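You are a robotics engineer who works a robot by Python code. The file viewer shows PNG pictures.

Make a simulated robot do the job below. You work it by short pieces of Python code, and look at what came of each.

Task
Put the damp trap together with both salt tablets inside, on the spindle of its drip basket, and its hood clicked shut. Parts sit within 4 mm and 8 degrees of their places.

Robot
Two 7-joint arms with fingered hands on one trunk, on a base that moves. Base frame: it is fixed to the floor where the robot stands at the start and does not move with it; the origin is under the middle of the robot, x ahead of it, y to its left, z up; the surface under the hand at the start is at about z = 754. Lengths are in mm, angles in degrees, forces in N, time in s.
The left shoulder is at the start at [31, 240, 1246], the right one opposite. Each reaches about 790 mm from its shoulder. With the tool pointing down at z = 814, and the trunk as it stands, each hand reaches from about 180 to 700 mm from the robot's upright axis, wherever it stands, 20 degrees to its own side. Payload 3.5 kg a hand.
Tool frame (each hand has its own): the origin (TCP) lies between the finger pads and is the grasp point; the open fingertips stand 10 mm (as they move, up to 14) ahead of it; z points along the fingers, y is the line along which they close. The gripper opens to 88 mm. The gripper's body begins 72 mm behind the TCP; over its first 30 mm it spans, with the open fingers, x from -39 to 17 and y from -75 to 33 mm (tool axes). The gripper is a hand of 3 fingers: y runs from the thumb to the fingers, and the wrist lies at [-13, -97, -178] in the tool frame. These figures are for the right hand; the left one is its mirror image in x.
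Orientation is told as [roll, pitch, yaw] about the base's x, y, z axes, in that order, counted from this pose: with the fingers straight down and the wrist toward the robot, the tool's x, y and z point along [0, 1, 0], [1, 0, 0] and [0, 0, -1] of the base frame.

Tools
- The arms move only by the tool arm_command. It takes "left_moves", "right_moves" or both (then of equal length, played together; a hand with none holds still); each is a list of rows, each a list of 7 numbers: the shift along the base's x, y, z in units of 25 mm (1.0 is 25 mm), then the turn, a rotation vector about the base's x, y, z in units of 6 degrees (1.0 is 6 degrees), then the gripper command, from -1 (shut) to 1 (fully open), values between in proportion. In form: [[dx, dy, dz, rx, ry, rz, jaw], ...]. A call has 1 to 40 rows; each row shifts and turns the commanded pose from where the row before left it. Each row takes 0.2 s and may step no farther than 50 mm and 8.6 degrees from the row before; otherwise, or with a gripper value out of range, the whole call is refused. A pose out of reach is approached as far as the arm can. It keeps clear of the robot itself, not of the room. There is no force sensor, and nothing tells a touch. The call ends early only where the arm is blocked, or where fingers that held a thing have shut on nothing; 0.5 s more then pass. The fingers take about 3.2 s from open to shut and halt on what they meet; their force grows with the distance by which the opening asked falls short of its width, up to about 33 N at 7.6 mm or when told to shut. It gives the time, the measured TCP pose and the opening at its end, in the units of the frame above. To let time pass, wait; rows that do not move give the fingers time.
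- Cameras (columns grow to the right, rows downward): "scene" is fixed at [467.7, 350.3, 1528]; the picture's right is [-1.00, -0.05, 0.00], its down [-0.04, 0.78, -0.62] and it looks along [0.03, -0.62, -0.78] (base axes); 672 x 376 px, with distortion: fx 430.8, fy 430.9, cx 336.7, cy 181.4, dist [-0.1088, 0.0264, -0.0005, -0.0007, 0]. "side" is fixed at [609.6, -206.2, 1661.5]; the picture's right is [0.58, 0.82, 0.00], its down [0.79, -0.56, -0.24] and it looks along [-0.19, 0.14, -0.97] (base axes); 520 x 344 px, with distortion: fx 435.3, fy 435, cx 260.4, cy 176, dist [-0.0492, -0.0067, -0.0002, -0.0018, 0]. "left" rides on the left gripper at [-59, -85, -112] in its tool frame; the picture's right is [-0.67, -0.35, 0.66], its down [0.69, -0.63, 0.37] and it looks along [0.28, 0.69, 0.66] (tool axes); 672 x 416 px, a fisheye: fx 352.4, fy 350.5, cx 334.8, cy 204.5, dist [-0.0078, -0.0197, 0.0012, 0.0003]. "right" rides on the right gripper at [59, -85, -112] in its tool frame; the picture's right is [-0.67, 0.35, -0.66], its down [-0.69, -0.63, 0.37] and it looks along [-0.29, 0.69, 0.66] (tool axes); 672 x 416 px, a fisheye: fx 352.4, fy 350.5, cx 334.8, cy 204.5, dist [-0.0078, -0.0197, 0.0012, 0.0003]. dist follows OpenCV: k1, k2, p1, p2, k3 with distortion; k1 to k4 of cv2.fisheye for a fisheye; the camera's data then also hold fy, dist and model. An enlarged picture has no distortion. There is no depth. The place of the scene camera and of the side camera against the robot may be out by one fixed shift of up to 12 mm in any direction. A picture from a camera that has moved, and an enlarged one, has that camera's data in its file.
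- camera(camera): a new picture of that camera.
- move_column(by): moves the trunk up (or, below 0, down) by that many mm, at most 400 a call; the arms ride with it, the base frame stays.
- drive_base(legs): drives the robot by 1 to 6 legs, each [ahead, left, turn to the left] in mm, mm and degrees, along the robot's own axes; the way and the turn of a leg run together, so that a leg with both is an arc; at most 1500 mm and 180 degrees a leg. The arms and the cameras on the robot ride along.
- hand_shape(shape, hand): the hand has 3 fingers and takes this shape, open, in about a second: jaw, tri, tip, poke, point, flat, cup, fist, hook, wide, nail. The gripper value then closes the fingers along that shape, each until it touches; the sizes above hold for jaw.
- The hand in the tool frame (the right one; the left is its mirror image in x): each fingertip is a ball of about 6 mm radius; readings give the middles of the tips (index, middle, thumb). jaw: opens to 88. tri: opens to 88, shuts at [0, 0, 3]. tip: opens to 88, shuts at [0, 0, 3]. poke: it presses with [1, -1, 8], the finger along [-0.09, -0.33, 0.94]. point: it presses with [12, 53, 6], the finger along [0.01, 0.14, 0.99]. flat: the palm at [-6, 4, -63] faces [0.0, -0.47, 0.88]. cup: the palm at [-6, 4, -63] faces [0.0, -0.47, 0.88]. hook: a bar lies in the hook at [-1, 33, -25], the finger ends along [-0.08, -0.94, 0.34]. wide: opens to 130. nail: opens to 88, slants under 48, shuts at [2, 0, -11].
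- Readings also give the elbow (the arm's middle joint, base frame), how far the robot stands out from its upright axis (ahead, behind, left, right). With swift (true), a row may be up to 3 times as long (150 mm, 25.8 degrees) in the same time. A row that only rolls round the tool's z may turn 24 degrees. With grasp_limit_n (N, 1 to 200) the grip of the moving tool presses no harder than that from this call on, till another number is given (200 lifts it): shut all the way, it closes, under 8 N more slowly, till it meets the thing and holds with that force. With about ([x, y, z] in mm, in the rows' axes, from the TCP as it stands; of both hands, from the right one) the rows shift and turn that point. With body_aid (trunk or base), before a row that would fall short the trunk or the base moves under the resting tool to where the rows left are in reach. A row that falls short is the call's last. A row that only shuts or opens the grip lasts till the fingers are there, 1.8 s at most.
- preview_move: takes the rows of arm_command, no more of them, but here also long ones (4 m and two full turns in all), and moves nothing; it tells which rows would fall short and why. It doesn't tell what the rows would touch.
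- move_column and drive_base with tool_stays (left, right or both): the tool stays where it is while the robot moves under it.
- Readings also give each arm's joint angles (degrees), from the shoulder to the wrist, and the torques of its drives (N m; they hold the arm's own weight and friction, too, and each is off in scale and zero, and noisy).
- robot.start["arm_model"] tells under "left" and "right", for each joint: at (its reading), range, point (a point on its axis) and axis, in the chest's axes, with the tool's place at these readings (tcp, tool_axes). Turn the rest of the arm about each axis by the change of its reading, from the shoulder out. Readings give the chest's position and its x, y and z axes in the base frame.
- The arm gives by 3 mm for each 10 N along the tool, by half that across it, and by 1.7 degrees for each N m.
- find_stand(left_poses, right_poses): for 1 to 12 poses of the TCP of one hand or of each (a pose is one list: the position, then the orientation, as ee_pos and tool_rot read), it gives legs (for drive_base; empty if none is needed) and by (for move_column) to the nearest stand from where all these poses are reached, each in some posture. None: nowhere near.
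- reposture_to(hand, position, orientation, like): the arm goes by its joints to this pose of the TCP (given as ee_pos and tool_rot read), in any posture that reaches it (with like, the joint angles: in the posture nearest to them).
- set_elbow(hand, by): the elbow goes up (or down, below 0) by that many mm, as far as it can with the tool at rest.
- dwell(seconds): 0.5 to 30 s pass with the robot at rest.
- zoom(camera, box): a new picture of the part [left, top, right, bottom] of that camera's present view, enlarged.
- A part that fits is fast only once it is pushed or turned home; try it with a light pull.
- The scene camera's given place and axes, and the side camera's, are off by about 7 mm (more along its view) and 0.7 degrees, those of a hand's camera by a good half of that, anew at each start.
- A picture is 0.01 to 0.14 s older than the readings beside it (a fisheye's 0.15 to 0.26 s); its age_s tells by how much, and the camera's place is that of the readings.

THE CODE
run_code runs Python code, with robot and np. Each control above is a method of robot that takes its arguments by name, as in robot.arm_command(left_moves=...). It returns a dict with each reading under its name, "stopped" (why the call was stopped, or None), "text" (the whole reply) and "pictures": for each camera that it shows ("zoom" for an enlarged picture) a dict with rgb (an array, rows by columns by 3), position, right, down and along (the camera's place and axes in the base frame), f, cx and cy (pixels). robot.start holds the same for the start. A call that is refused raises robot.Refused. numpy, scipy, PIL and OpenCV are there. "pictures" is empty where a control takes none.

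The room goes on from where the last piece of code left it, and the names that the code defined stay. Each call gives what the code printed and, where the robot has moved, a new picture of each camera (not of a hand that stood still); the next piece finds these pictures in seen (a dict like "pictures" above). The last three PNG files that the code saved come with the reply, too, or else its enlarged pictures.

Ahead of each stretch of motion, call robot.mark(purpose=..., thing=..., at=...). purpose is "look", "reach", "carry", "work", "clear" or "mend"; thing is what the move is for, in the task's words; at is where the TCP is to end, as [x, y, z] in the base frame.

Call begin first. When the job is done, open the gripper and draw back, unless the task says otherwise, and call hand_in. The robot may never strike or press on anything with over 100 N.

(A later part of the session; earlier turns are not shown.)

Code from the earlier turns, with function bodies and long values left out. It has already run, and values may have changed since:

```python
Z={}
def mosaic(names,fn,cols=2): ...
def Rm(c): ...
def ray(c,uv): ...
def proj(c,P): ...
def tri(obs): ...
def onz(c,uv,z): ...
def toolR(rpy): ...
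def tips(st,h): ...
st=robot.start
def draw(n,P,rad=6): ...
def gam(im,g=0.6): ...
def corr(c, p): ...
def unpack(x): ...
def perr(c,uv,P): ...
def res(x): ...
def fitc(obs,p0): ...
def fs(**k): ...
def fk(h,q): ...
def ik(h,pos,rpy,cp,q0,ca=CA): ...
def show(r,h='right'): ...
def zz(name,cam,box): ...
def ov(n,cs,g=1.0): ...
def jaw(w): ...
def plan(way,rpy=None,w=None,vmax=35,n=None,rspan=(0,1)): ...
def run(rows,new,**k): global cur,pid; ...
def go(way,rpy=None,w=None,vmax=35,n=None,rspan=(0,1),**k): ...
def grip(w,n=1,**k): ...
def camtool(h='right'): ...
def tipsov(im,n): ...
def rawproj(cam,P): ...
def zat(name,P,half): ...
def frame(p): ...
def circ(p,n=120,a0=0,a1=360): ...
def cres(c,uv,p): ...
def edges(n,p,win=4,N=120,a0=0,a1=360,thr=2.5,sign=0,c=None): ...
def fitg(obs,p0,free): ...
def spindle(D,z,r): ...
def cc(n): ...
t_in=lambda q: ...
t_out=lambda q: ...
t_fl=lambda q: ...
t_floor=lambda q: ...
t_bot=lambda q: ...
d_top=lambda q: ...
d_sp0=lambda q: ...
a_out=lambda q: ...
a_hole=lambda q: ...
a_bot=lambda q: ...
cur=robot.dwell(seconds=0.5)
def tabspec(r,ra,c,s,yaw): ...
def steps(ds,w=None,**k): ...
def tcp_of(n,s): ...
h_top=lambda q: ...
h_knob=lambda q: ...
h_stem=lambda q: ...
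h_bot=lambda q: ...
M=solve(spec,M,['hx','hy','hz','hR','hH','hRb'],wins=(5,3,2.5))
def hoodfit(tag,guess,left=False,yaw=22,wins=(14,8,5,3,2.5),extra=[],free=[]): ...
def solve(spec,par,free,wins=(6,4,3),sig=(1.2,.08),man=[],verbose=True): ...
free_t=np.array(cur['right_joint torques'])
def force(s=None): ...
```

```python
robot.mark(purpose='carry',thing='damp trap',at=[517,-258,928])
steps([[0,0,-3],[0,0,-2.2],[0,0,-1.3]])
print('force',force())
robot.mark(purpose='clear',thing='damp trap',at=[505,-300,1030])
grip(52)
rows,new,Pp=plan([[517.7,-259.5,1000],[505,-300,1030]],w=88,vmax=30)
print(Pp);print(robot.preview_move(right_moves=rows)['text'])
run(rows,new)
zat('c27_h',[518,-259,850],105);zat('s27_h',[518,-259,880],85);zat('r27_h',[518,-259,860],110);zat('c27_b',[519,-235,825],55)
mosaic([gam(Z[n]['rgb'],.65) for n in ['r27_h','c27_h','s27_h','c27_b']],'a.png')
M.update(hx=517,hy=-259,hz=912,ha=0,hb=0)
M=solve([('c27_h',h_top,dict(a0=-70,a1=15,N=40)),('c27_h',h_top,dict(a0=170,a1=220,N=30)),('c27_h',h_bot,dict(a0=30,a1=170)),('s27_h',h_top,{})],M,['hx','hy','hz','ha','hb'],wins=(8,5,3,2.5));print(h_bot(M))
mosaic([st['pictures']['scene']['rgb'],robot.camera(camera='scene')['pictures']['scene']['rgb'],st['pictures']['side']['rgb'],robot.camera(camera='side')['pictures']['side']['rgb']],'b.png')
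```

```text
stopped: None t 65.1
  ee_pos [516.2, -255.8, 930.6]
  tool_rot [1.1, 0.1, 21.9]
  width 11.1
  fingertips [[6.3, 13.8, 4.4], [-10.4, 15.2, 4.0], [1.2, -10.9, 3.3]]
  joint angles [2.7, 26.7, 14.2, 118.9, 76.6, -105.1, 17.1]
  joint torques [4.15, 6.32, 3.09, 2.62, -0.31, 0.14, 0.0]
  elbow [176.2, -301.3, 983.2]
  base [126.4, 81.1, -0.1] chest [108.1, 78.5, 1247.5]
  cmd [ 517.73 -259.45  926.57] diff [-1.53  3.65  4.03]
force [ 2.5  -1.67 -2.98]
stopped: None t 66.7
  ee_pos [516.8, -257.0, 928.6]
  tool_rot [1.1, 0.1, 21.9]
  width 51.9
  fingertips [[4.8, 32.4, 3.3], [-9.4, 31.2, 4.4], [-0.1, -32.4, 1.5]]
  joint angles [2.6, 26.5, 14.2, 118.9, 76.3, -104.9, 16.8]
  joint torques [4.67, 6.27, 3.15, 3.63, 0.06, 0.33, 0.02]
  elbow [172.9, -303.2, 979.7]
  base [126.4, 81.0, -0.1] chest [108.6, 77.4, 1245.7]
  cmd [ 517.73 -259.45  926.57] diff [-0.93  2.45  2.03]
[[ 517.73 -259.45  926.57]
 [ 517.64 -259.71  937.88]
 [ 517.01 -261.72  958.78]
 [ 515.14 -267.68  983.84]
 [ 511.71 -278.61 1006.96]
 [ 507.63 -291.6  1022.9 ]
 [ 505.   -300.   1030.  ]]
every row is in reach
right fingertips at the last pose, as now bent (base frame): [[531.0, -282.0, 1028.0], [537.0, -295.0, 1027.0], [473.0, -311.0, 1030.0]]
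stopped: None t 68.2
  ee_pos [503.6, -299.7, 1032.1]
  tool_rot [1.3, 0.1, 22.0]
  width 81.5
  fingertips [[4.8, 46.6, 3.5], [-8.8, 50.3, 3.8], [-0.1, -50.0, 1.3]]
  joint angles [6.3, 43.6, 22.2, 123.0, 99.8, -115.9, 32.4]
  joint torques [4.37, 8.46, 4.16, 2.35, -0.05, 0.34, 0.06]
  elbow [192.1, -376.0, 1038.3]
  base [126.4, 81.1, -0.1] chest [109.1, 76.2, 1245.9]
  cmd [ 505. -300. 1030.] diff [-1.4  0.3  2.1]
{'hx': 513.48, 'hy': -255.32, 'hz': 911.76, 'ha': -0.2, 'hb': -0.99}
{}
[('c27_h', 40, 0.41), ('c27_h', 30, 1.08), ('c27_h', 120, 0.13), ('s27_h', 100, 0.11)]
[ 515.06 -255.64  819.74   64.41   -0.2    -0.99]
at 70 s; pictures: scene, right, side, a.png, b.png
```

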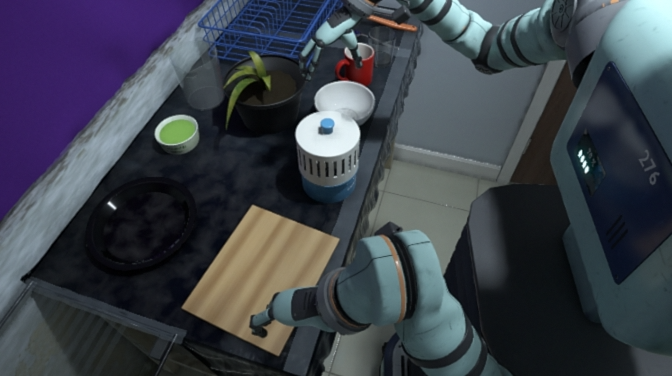

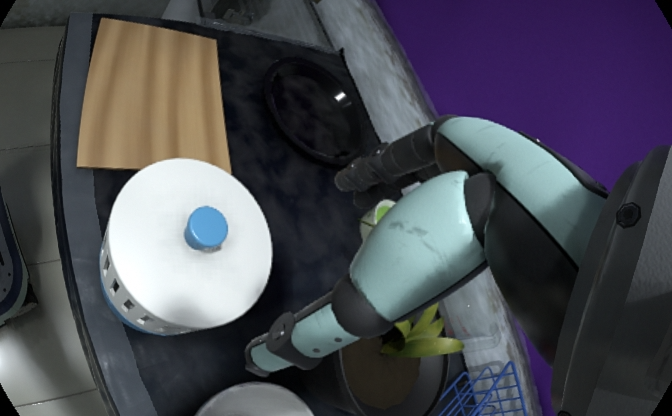

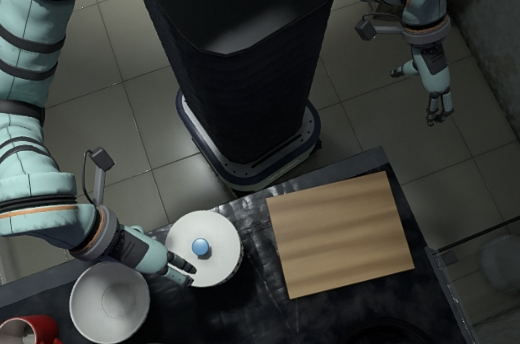

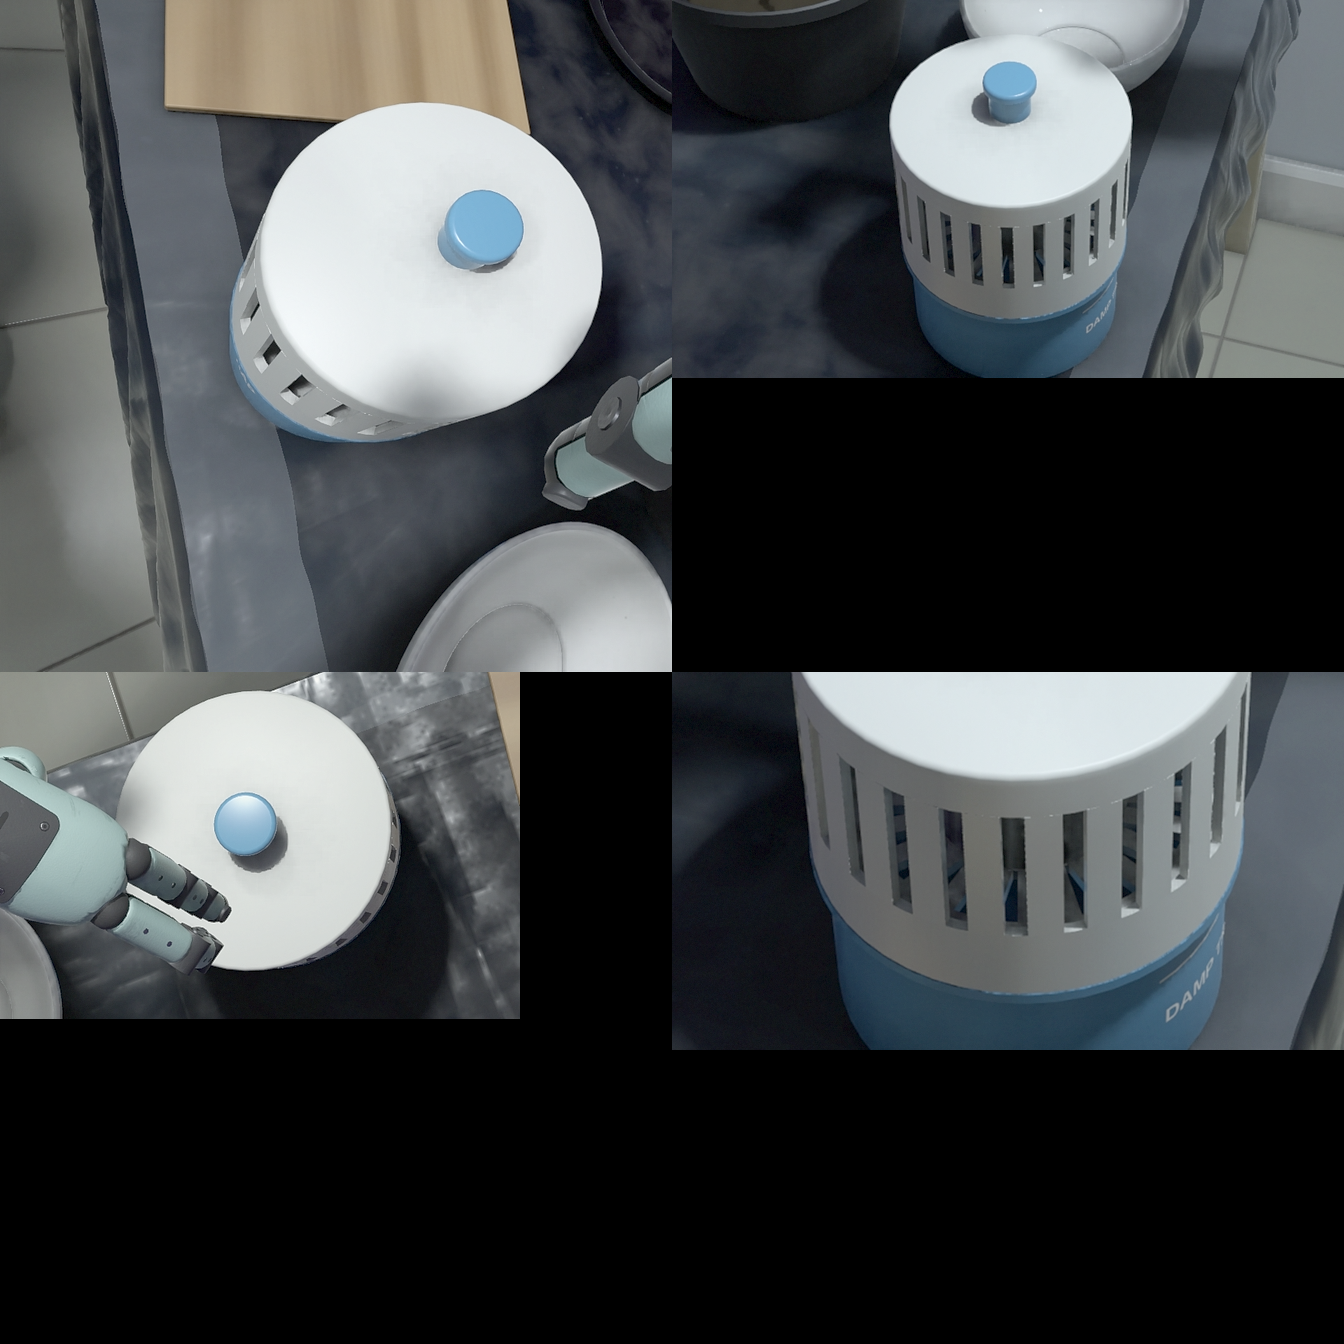

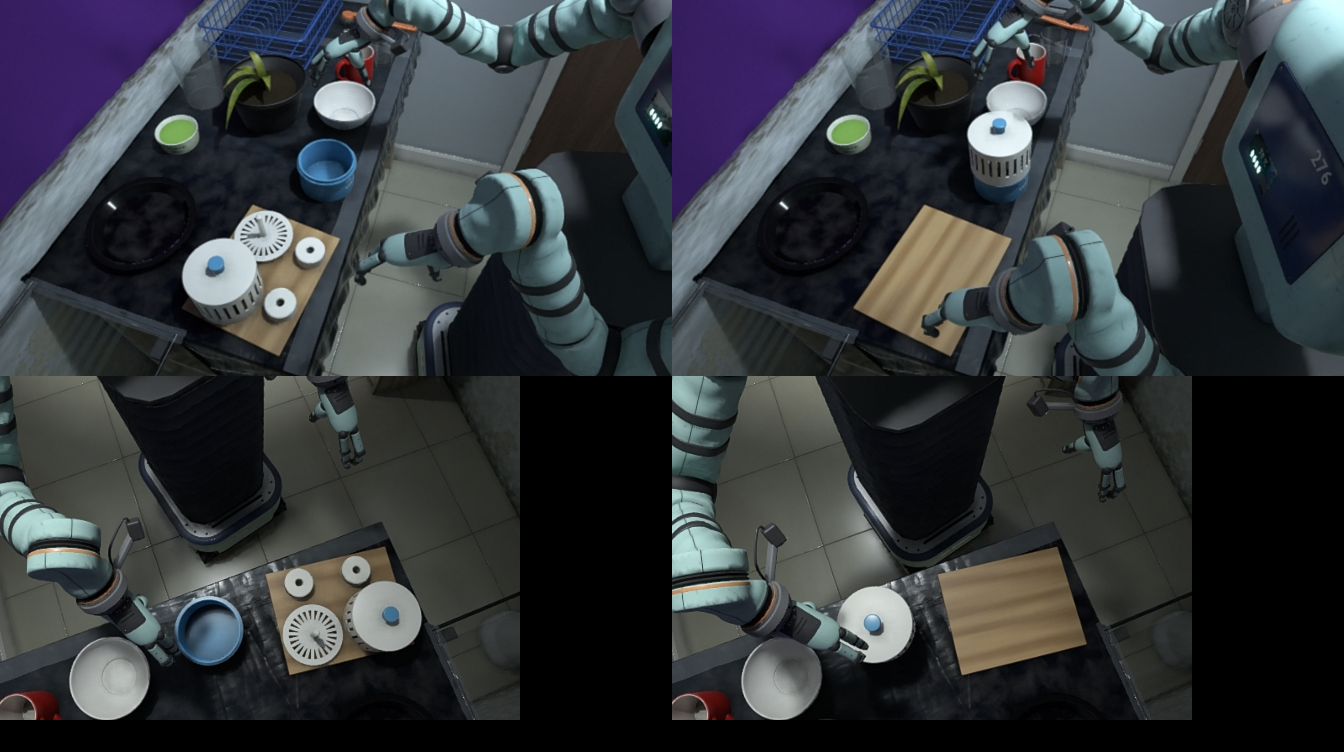

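Request:
hand_in()

```text
Handed in.
```

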